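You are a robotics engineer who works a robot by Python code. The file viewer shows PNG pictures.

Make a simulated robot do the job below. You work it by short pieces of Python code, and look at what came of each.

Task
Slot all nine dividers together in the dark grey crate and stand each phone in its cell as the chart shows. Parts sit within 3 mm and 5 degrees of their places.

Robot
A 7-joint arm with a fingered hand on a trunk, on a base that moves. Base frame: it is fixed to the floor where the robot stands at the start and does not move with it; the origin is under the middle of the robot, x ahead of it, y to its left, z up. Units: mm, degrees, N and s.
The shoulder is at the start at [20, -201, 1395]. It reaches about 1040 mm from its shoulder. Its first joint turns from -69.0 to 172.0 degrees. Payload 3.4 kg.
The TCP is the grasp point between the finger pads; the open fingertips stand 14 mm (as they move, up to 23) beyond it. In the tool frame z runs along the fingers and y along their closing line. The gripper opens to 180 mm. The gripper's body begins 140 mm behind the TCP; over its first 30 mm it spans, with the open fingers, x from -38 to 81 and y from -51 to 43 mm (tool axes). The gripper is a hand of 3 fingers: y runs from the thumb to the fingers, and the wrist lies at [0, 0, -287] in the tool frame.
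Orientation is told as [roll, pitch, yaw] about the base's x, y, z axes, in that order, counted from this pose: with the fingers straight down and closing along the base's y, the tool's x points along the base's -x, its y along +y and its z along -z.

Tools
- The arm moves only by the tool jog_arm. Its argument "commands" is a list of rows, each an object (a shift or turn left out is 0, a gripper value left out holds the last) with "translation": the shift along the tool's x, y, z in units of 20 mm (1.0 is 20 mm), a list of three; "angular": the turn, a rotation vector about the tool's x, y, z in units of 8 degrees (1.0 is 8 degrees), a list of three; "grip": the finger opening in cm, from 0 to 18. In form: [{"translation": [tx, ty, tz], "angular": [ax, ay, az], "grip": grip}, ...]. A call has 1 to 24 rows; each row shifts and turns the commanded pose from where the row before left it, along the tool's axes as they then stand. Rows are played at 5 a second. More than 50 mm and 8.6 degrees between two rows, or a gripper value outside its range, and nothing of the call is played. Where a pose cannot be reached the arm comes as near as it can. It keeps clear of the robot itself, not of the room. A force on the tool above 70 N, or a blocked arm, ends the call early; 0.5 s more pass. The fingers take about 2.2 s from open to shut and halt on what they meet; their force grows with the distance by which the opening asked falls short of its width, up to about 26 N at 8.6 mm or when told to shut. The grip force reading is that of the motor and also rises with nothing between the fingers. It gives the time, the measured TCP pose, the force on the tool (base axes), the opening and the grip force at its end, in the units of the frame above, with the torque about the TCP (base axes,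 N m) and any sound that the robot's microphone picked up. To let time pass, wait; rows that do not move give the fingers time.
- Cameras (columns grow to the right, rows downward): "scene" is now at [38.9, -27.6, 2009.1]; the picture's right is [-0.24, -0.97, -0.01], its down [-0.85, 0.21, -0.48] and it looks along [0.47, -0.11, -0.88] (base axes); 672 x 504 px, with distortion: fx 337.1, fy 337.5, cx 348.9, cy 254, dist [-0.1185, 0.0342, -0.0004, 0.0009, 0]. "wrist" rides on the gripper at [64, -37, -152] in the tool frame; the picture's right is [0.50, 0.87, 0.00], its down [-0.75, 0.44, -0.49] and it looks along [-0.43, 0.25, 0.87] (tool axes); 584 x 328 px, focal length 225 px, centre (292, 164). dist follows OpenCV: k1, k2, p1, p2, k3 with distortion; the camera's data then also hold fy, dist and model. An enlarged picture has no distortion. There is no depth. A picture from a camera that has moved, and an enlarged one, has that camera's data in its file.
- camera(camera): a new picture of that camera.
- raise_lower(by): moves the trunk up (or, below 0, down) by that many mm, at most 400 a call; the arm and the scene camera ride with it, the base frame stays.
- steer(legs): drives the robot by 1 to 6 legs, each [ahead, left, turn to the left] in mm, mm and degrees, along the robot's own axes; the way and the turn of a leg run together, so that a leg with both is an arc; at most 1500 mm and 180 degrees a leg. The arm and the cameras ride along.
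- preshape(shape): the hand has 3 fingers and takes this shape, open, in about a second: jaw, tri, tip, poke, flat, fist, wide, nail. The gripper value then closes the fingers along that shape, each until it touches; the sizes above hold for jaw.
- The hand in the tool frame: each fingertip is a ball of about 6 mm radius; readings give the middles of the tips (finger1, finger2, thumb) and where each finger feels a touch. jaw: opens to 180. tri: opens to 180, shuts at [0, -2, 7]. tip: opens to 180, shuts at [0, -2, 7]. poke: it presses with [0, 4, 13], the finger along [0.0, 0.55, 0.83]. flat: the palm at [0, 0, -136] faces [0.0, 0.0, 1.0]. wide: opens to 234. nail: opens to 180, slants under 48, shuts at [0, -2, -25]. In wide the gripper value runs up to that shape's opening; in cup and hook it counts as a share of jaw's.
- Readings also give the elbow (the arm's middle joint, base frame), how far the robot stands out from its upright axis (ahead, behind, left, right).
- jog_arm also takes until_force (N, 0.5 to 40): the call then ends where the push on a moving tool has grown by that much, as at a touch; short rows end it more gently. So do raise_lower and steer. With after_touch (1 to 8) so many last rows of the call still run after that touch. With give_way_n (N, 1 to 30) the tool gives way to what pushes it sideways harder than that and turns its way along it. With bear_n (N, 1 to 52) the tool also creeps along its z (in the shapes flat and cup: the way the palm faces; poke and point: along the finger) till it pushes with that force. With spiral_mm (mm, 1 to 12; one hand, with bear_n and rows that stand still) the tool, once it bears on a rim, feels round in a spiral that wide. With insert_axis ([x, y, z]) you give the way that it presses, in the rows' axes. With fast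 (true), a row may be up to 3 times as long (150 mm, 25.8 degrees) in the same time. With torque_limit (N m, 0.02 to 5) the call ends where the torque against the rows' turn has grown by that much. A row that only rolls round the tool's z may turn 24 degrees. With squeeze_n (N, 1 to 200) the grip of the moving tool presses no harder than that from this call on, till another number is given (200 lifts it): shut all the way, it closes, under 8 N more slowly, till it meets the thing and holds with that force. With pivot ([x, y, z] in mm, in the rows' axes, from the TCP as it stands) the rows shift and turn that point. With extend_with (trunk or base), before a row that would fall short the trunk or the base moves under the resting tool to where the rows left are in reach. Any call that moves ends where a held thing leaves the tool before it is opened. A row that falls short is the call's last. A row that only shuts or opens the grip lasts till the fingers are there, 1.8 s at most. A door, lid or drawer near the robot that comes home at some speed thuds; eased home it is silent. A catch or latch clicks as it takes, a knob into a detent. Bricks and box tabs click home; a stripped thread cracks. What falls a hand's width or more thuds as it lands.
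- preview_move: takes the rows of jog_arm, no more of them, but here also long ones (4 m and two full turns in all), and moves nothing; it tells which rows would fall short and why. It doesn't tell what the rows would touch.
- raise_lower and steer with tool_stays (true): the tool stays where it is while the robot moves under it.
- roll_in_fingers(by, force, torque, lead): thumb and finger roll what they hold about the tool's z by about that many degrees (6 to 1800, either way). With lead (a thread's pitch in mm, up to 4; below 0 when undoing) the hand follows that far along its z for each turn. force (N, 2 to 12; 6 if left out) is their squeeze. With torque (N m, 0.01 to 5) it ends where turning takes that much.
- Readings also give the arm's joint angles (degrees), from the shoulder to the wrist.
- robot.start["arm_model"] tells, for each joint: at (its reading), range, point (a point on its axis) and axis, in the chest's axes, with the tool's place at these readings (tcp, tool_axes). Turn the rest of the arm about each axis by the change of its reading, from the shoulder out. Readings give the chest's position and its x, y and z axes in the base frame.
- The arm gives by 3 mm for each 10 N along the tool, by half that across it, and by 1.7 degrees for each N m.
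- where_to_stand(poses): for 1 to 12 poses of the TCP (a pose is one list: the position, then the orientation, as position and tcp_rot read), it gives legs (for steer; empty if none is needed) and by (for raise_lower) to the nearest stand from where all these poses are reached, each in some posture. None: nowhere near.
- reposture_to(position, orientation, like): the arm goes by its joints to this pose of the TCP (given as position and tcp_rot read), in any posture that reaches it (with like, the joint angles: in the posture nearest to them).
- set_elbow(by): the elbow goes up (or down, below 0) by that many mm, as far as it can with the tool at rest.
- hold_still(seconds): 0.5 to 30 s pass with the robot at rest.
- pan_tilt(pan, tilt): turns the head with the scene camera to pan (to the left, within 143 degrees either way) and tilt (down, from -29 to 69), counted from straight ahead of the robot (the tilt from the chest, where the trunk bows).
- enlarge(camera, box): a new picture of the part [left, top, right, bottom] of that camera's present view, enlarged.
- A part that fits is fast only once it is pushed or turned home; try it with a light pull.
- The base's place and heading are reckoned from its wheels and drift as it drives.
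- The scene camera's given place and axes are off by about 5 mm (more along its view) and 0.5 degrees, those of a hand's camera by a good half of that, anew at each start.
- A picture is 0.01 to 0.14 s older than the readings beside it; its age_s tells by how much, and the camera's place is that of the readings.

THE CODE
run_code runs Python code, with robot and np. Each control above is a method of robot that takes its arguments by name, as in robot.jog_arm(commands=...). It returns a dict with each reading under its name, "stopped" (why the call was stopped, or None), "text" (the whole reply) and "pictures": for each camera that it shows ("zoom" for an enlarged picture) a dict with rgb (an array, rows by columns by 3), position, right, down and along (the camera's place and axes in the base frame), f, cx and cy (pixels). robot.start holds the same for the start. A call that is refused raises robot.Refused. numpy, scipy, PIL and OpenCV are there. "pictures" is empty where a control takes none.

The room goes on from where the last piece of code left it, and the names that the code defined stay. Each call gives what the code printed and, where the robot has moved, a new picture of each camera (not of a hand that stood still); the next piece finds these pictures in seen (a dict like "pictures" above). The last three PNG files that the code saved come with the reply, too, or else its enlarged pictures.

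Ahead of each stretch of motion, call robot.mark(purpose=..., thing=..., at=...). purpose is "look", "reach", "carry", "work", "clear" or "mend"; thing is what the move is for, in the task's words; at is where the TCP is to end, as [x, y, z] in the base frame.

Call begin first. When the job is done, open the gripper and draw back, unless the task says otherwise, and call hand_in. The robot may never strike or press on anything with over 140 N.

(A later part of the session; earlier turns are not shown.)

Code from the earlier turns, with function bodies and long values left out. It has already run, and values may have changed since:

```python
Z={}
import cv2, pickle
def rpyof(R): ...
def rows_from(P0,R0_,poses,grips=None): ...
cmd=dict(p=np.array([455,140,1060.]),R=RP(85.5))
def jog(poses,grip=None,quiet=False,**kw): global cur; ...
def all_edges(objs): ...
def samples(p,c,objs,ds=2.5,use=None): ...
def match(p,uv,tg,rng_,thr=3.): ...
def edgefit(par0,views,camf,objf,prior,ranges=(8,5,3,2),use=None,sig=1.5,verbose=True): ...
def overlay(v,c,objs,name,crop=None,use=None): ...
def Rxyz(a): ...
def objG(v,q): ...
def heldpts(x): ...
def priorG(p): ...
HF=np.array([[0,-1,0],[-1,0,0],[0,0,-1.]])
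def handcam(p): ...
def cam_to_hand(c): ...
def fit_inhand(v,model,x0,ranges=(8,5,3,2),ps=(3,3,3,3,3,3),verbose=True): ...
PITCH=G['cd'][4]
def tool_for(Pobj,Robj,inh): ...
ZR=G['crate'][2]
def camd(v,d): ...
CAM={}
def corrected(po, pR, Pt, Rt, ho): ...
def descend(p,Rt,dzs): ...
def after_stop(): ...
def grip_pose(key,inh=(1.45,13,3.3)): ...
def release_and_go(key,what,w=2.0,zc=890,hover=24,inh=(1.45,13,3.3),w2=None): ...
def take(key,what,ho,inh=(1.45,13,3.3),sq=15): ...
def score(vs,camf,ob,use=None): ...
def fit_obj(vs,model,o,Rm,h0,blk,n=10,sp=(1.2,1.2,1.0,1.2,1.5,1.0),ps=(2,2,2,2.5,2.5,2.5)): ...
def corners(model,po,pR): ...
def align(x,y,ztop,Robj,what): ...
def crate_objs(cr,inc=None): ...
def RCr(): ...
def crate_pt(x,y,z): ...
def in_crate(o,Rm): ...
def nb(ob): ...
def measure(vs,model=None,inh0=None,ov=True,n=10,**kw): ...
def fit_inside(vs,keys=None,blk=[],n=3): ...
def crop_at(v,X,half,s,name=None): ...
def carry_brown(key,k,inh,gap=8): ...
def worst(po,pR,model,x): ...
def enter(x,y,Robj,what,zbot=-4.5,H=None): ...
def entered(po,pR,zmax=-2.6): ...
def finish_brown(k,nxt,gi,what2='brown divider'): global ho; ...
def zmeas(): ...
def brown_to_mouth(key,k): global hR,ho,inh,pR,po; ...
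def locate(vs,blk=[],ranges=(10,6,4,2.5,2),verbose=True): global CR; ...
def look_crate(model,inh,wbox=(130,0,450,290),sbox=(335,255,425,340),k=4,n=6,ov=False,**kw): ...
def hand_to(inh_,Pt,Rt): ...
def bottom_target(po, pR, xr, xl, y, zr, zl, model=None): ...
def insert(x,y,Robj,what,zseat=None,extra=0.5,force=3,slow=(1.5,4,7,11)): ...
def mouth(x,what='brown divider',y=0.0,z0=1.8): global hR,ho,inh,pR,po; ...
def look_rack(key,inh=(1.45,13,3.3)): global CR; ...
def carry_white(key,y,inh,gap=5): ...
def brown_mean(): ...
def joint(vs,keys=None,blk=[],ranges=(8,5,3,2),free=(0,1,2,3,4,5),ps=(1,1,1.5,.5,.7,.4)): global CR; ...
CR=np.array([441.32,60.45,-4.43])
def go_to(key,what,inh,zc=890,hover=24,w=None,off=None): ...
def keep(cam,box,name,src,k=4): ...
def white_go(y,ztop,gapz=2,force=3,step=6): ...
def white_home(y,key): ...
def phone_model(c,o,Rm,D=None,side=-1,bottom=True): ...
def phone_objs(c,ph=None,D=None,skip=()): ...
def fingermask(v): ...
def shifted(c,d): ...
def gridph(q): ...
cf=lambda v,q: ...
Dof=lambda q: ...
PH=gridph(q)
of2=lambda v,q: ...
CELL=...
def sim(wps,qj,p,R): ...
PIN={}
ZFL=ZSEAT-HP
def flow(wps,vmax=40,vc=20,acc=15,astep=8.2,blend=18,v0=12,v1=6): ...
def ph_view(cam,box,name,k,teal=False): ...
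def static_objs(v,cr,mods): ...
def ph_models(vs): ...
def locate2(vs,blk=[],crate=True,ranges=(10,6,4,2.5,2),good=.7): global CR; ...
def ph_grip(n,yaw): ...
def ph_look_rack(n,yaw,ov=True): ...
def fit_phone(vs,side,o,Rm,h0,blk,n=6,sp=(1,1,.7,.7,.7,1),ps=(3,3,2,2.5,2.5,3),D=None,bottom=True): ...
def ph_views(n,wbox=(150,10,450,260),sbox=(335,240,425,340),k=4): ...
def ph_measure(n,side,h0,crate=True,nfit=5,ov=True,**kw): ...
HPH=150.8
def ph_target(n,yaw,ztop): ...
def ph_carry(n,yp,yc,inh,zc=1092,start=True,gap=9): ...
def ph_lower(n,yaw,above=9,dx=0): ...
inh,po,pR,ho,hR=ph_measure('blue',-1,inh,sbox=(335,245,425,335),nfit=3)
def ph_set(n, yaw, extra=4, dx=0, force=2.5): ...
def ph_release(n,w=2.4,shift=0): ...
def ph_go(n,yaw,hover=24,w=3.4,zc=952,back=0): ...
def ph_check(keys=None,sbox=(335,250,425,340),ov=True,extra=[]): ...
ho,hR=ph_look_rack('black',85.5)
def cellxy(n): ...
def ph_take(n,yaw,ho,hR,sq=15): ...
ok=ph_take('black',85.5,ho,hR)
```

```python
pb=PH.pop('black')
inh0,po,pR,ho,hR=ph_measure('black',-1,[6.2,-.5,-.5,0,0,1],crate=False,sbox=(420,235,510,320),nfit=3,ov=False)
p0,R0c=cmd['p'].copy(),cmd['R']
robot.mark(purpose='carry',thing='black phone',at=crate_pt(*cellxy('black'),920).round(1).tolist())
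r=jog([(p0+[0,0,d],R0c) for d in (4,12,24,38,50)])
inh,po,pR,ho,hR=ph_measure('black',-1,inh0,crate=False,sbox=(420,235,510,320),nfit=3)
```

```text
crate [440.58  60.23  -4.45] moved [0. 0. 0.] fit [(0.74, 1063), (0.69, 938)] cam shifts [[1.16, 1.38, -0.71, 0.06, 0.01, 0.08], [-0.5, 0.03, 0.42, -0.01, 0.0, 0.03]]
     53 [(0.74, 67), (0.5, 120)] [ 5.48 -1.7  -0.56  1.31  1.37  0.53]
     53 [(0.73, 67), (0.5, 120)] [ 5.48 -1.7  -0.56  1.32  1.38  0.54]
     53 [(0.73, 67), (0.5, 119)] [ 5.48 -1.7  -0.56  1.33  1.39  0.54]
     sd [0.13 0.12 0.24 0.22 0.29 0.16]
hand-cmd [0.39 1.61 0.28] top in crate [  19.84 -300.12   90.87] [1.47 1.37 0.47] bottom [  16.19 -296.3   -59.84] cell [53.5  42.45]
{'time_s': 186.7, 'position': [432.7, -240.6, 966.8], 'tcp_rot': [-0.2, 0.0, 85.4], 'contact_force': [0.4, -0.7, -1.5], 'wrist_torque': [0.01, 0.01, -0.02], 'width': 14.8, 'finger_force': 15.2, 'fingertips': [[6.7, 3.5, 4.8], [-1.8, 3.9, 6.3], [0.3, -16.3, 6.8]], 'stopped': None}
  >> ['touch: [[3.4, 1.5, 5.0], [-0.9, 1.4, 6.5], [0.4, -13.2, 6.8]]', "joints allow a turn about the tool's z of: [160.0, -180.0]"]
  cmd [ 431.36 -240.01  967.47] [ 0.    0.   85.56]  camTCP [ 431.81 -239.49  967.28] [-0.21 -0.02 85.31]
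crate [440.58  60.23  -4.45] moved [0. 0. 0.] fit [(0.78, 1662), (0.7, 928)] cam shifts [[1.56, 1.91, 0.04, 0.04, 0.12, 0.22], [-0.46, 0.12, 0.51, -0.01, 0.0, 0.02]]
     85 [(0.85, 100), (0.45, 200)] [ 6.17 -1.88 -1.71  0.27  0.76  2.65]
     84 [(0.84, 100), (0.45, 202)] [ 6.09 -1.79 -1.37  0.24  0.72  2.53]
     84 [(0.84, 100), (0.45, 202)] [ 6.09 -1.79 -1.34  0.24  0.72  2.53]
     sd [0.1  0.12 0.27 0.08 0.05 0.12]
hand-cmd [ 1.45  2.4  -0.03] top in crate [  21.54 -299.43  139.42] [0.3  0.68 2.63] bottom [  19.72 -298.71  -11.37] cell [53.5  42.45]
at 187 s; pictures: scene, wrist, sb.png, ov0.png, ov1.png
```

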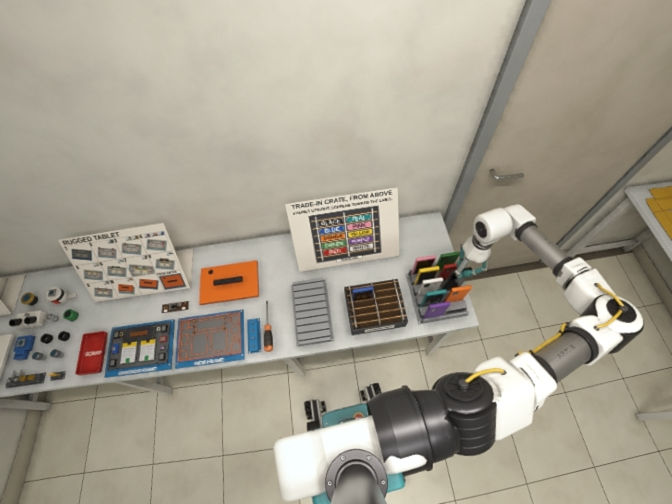

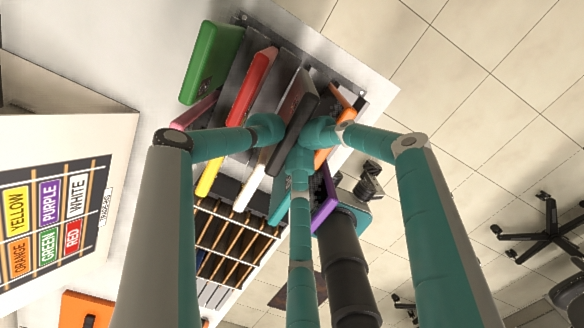

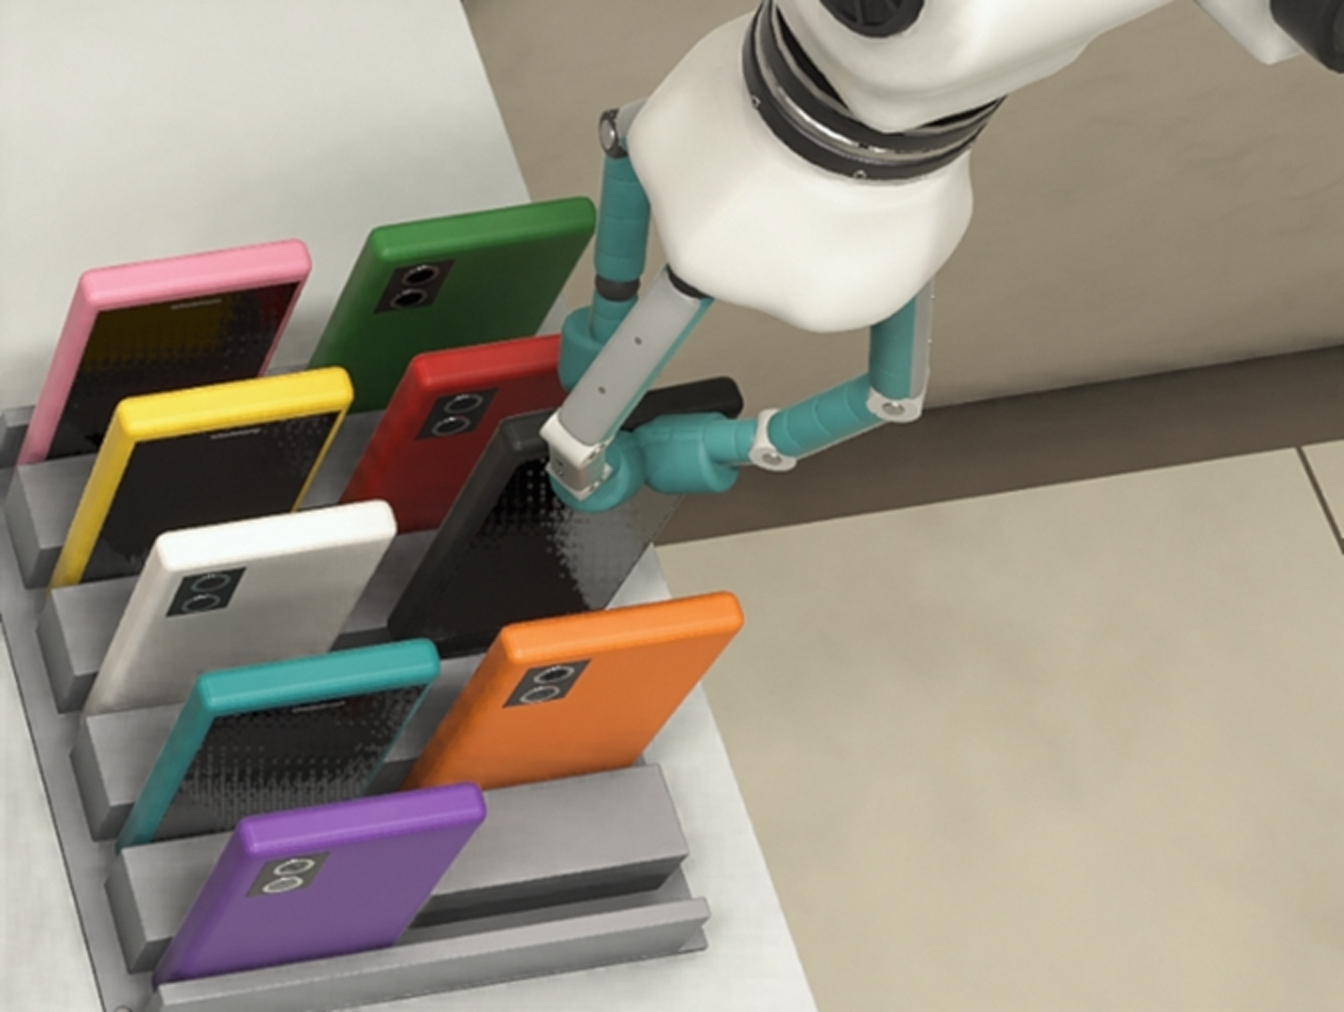

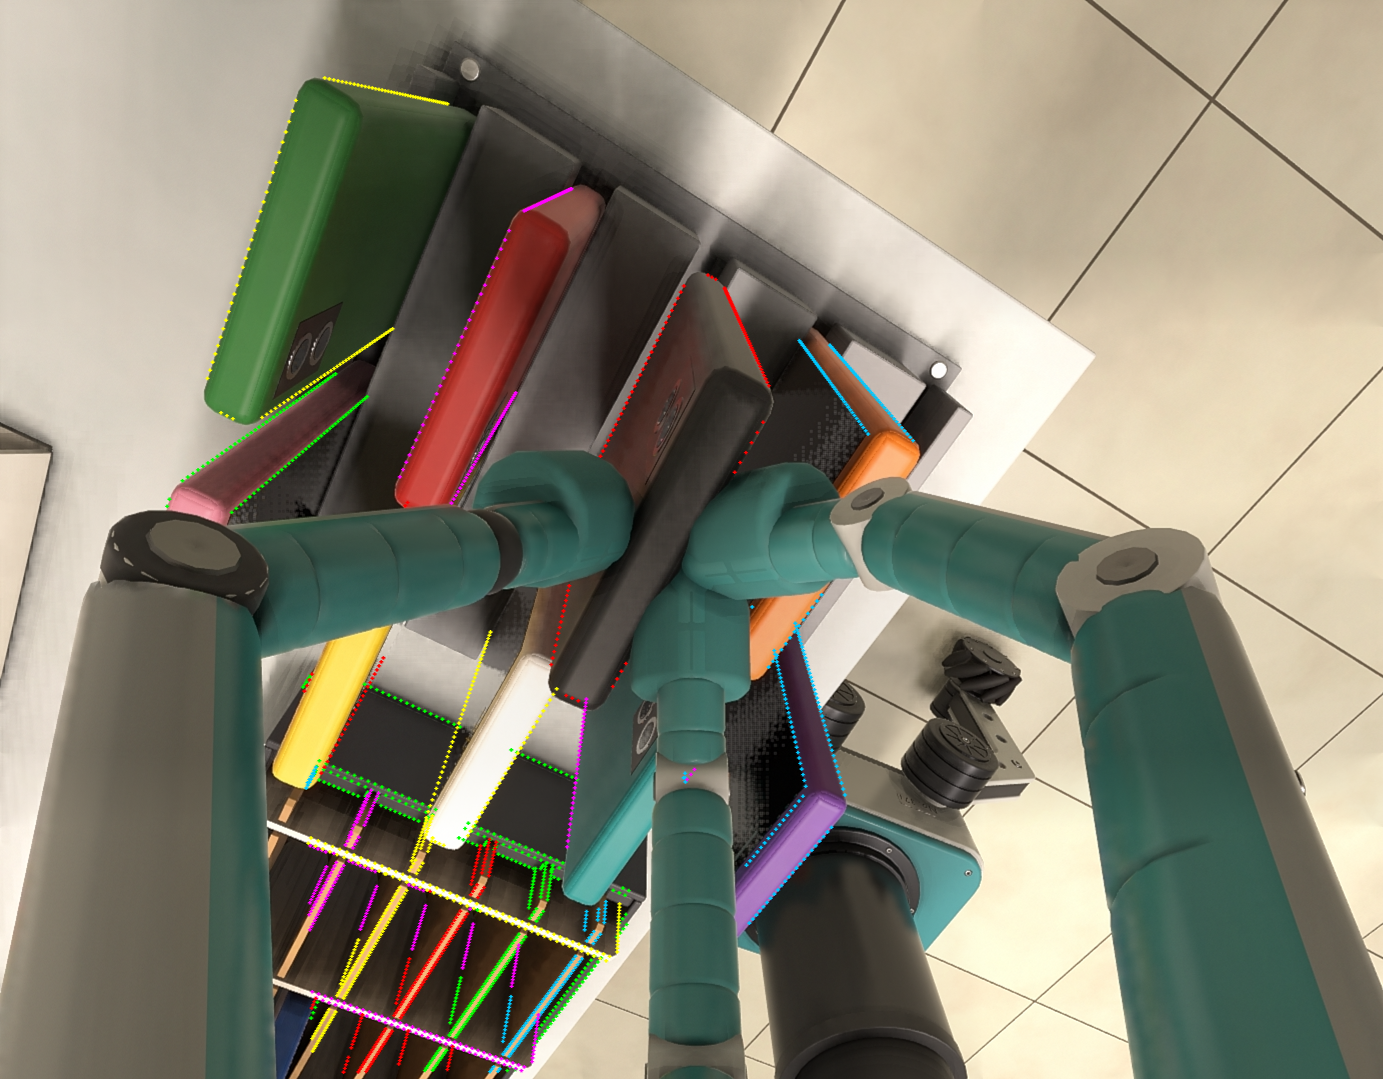

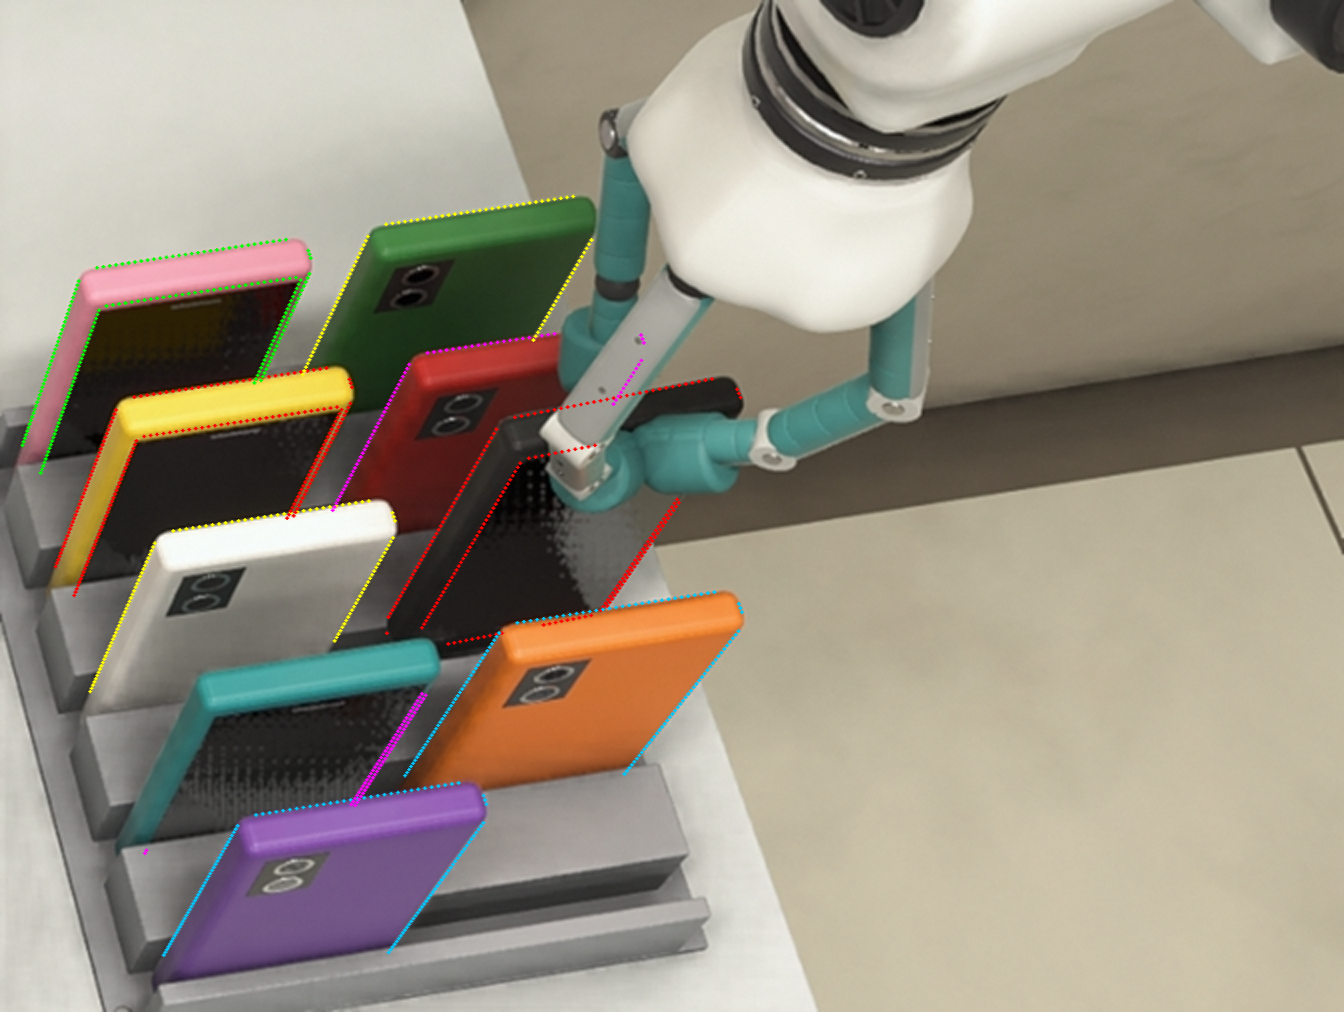

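```python
ph_view('wrist',[190,40,400,220],'wa3',5,teal=True)
a,b=Z['wa2'],Z['wa3'];print(a['cx'],b['cx'],a['cy'],b['cy'])
def crop(p,box,s=3): 
    im=p['rgb'][box[1]:box[3],box[0]:box[2]].astype(np.float32);im=np.clip((im/255)**.6*255*1.2,0,255).astype(np.uint8);im=cv2.resize(im,None,fx=s,fy=s,interpolation=cv2.INTER_CUBIC)
    for x in range(0,im.shape[1],60): im[:,x]=(0,255,0)
    for y in range(0,im.shape[0],60): im[y]=(0,255,0)
    return im
from PIL import Image
Image.fromarray(np.vstack([np.hstack([crop(a,(560,140,720,380)),crop(b,(560,140,720,380))]),np.hstack([crop(a,(370,600,530,730)),crop(b,(370,600,530,730))])])).save('cmp.png')
```

```text
541.1835363668936 541.1835363668936 634.9345216768182 634.9345216768182
at 187 s; pictures: wa3.png, cmp.png
```

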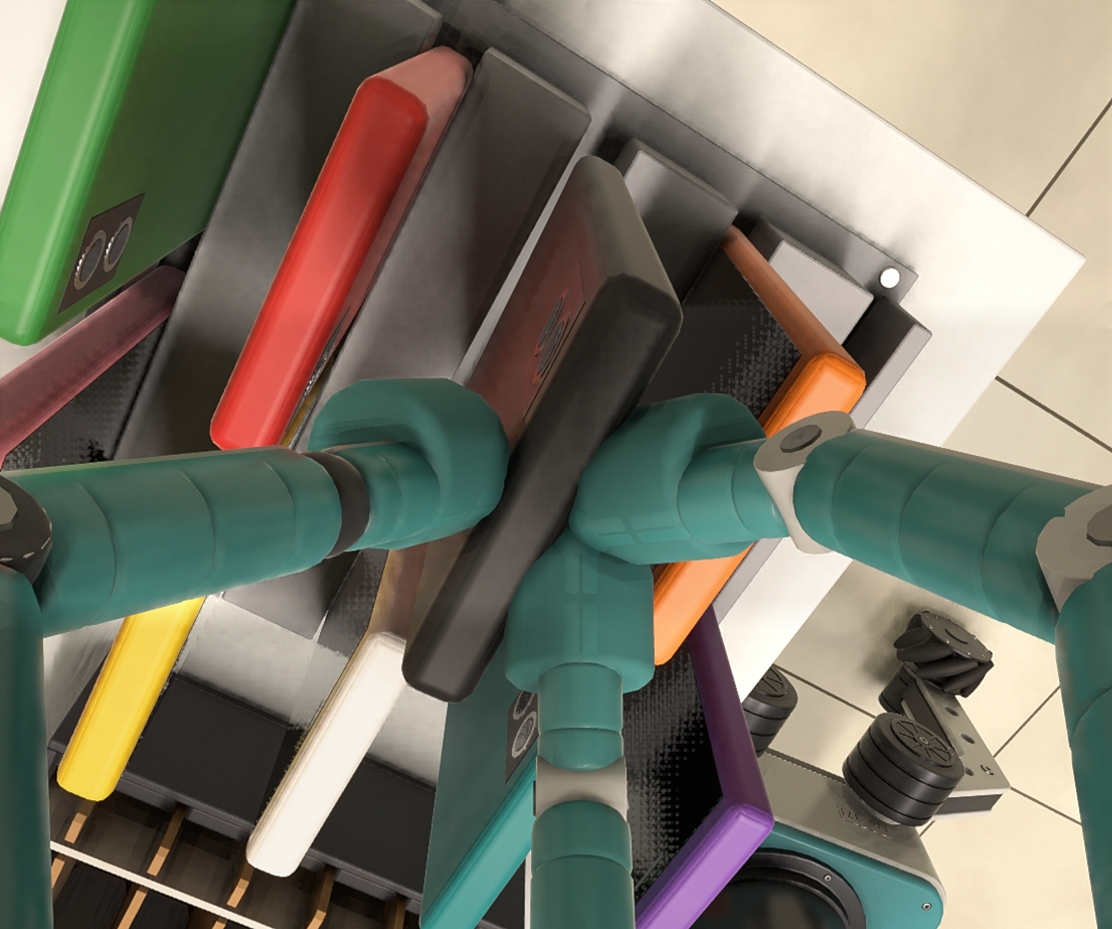

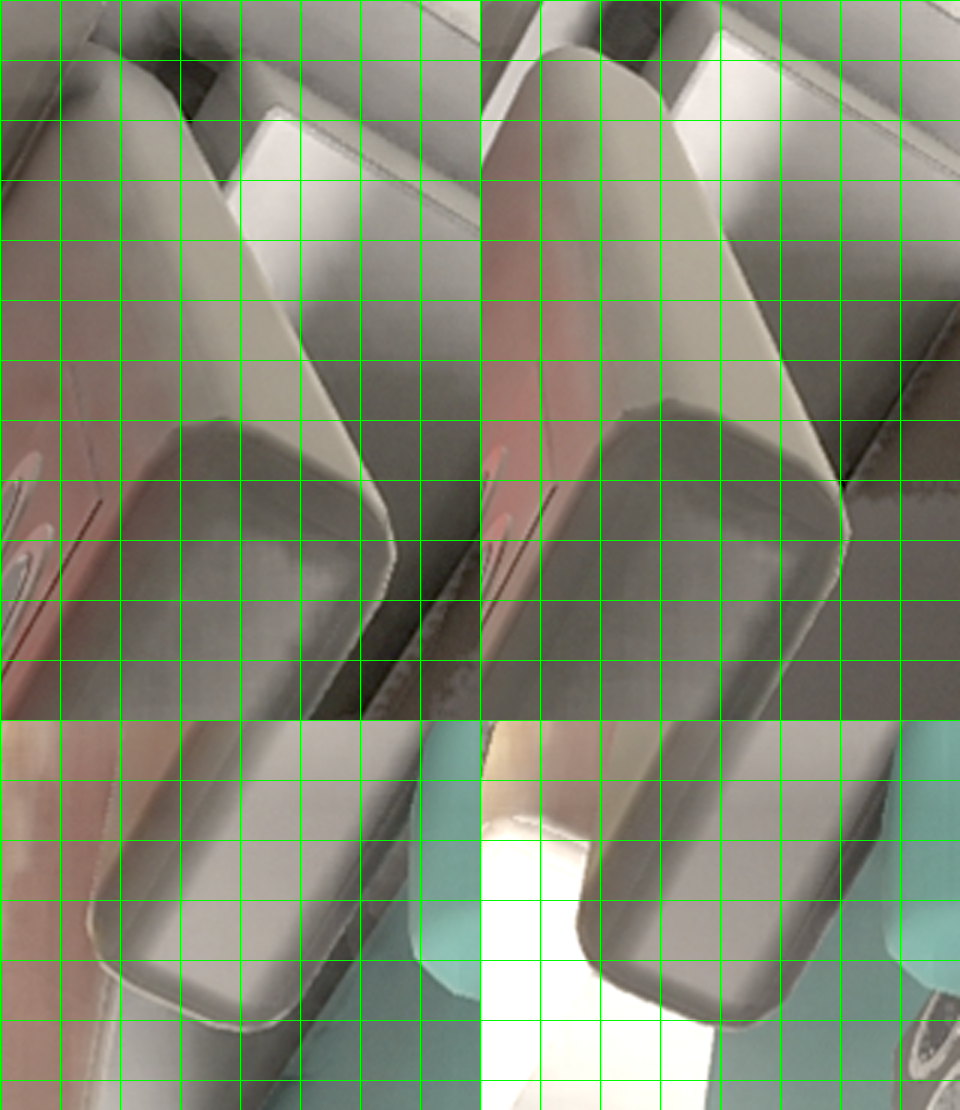

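```python
ps=ph_carry('black',85.5,85.5,inh,start=False,zc=1097)
r=jog(ps)
inh,po,pR,ho,hR=ph_measure('black',-1,inh,sbox=(335,235,425,335))
```

```text
21 every row is in reach
{'time_s': 192.0, 'position': [488.9, 100.7, 1010.3], 'tcp_rot': [-0.8, -0.1, 82.7], 'contact_force': [-0.3, 0.1, -2.6], 'wrist_torque': [-0.02, 0.03, 0.02], 'width': 14.8, 'finger_force': 14.6, 'fingertips': [[7.8, 3.3, 4.8], [-2.9, 3.0, 6.0], [-0.1, -17.5, 7.2]], 'stopped': None}
  >> ['touch: [[5.0, 0.3, 5.7], [-1.2, 0.3, 6.6], [-0.2, -13.6, 7.6]]', "joints allow a turn about the tool's z of: [120.0, -230.0]"]
  cmd [ 491.3   100.54 1010.04] [-0.77  0.23 82.9 ]  camTCP [ 488.44  100.55 1011.09] [-0.87 -0.12 82.81]
crate [440.65  60.29  -4.47] moved [ 0.07  0.06 -0.02] fit [(0.85, 1627), (0.79, 3231)] cam shifts [[0.49, -0.35, -0.51, 0.04, 0.1, -0.03], [0.02, -0.51, -0.6, 0.01, 0.01, 0.02]]
     114 [(0.94, 100), (0.61, 162)] [ 7.3  -1.95 -0.29  0.71  0.08  2.96]
     114 [(0.94, 100), (0.61, 162)] [ 7.3  -1.95 -0.29  0.7   0.07  2.96]
     113 [(0.94, 100), (0.6, 162)] [ 7.3  -1.95 -0.29  0.71  0.08  2.96]
     sd [0.08 0.12 0.26 0.08 0.05 0.11]
hand-cmd [-2.6  -0.22  0.63] top in crate [ 51.99  41.36 184.16] [ 0.81 -0.7   0.21] bottom [53.83 43.5  33.39] cell [53.5  42.45]
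at 192 s; pictures: scene, wrist, sb.png, ov0.png, ov1.png
```

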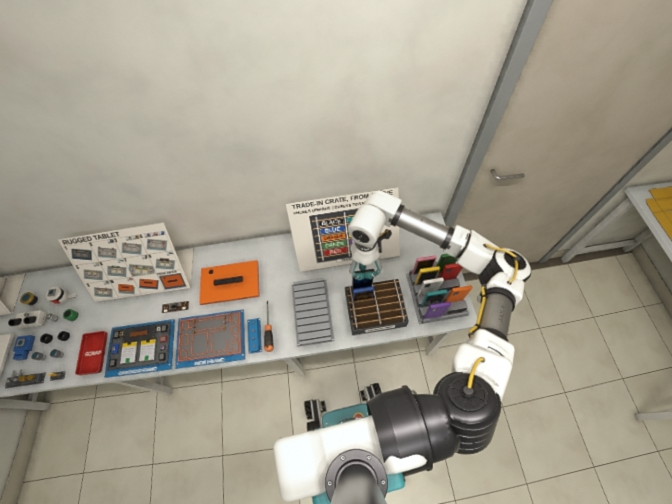

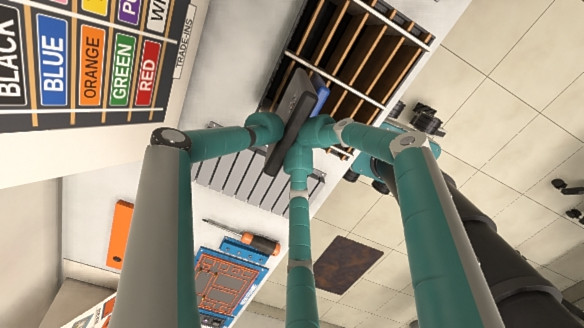

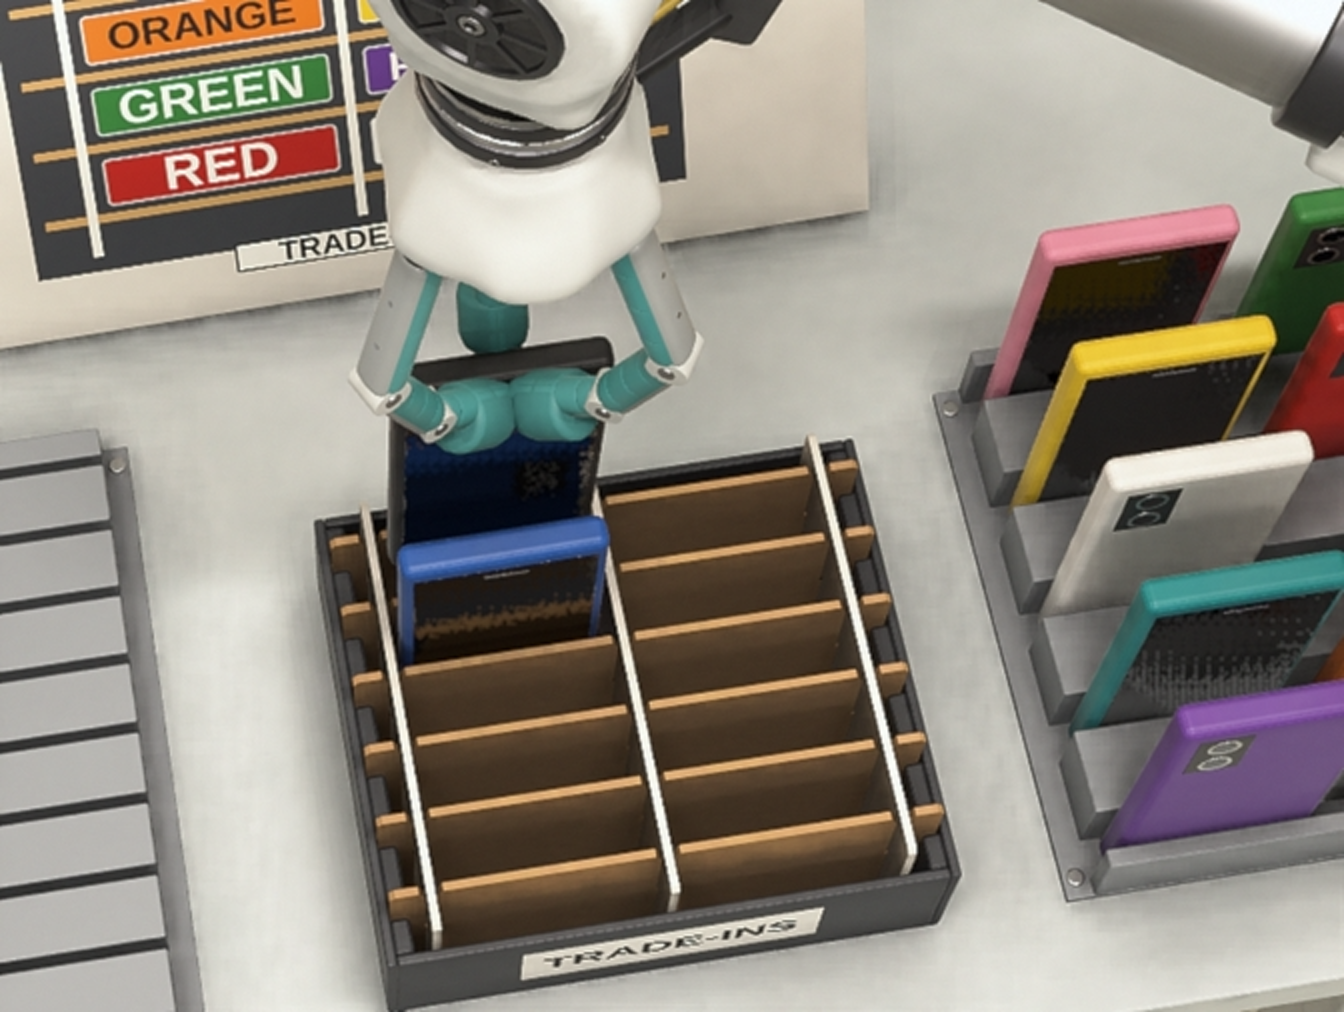

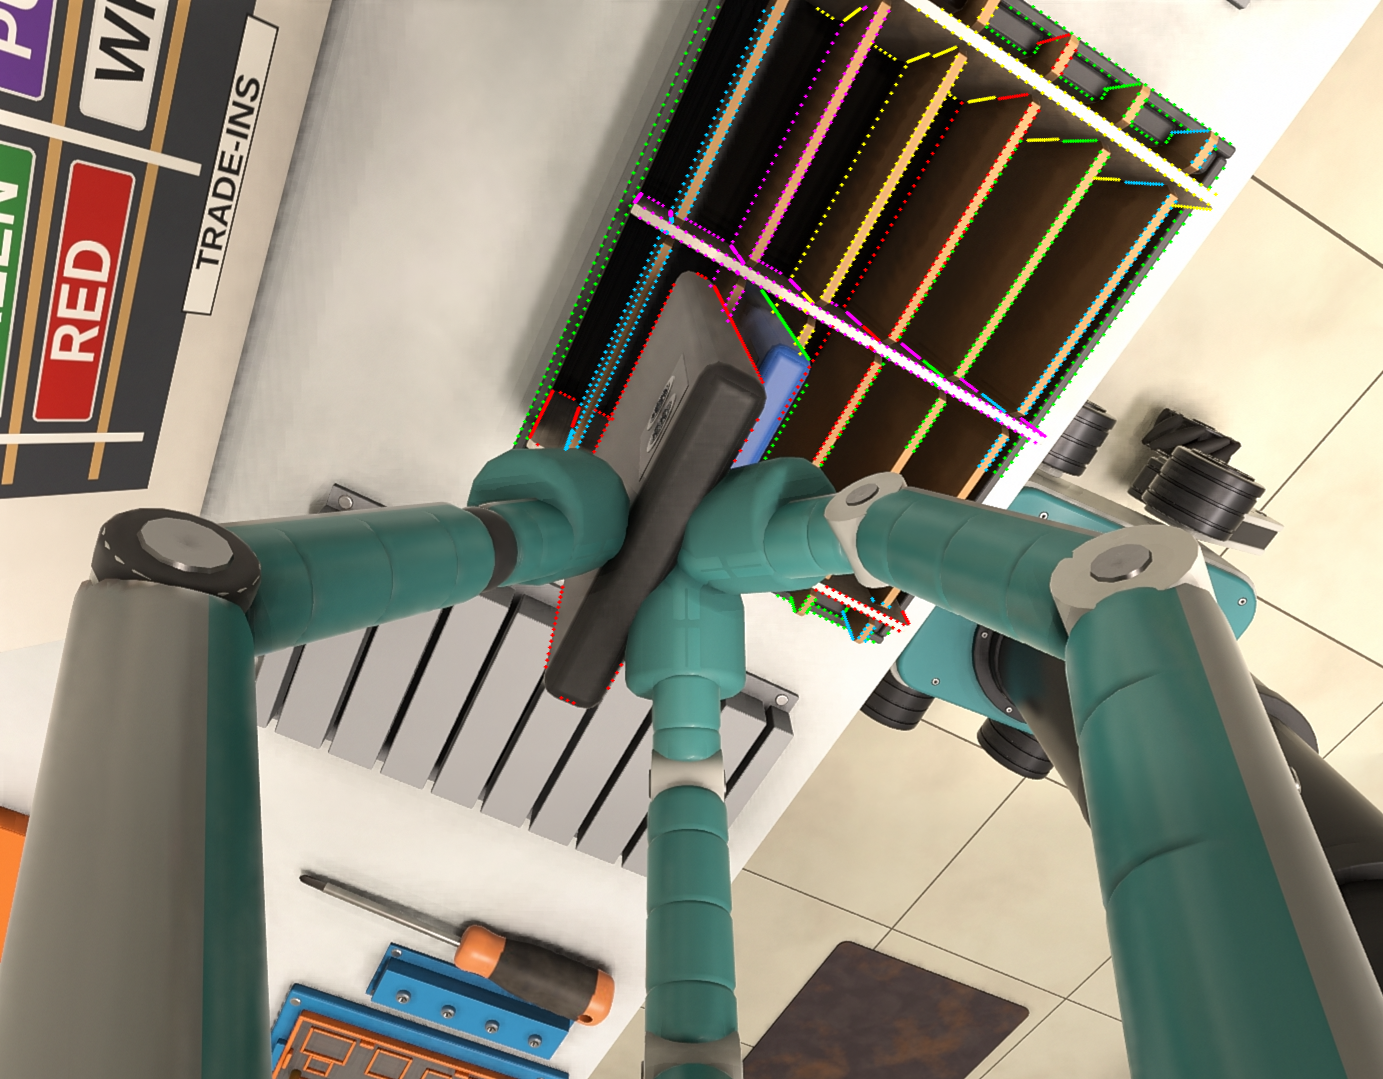

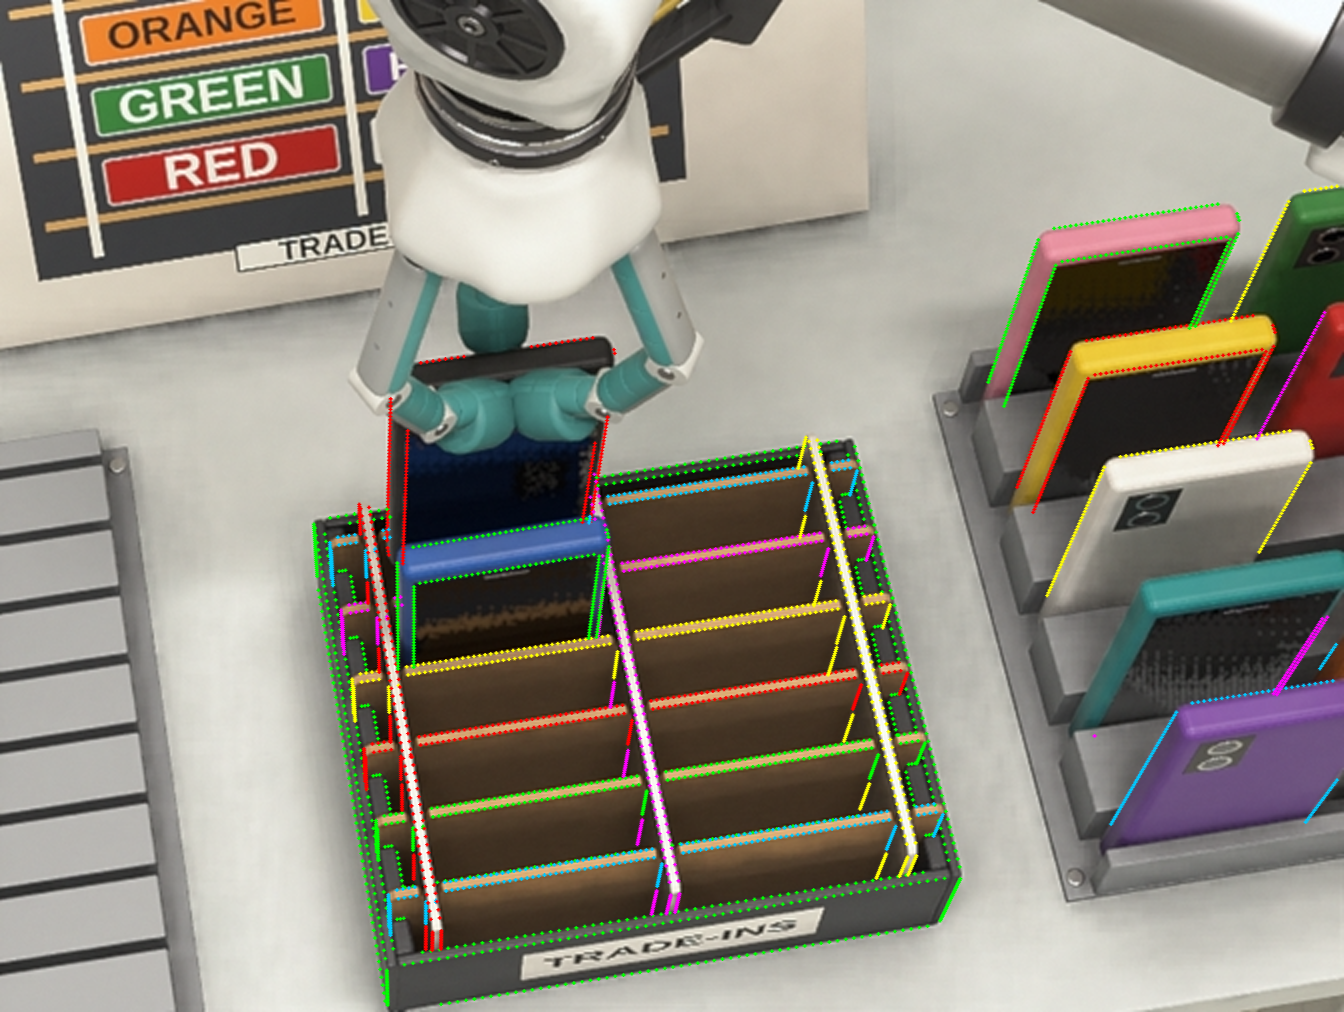

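```python
LOG=[]
def ph_lower(n,yaw,above=11,dx=0,exp=(-.2,-.9)):
    Pt,Rt_=ph_target(n,yaw,po[2]);Pt=Pt+RCr()@[dx,0,0]
    p1,R1=corrected(po,pR,Pt,Rt_,ho);off=(ho-cmd['p'])[:2];p1[:2]+=.7*(off-exp)
    D=po[2]-(ZFL+HPH+above);print('shift',p1-cmd['p'],rpyof(R1),D)
    robot.mark(purpose='carry',thing=n+' phone',at=(p1-[0,0,D+above]).round(1).tolist())
    return jog(descend(p1,R1,np.array([.015,.06,.16,.31,.48,.65,.81,.93,1.])*D))
r=ph_lower('black',85.5)
inh,po,pR,ho,hR=ph_measure('black',-1,inh,sbox=(335,245,425,335),nfit=3);LOG.append(('black',ho-cmd['p']))
```

```text
shift [-0.08  1.48  0.05] [-0.12  1.08 82.69] 79.0811627341883
{'time_s': 194.3, 'position': [492.9, 102.3, 932.1], 'tcp_rot': [-0.1, 0.9, 82.8], 'contact_force': [0.6, -0.1, -2.3], 'wrist_torque': [-0.02, 0.08, 0.0], 'width': 15.2, 'finger_force': 14.9, 'fingertips': [[7.4, 1.6, 5.4], [-2.9, 3.0, 6.0], [-0.1, -17.5, 7.2]], 'stopped': None}
  >> ['touch: [[4.5, 0.6, 5.5], [-0.9, -0.1, 7.4], [0.2, -13.7, 7.4]]', "joints allow a turn about the tool's z of: [120.0, -230.0]"]
  cmd [491.22 102.02 931.01] [-0.12  1.08 82.69]  camTCP [491.84 101.01 933.06] [-0.08  0.81 82.72]
crate [440.74  60.23  -4.48] moved [ 0.09 -0.06 -0.01] fit [(0.83, 1466), (0.77, 3033)] cam shifts [[-0.76, 0.93, -0.93, 0.06, 0.0, 0.05], [0.05, -0.52, -0.55, 0.01, 0.01, 0.01]]
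     84 [(0.91, 100), (0.65, 67)] [ 7.07 -1.79 -0.08  0.59  0.07  3.33]
     81 [(0.88, 99), (0.62, 74)] [ 6.69 -1.55  0.54  0.39 -0.32  3.01]
     81 [(0.88, 99), (0.61, 75)] [ 6.69 -1.55  0.52  0.39 -0.32  3.01]
     sd [0.11 0.12 0.25 0.08 0.06 0.14]
hand-cmd [-0.2   0.06  1.19] top in crate [ 53.84  43.51 105.83] [-0.16  0.05  0.56] bottom [ 53.73  43.09 -44.97] cell [53.5  42.45]
at 194 s; pictures: scene, wrist, sb.png, ov0.png, ov1.png
```

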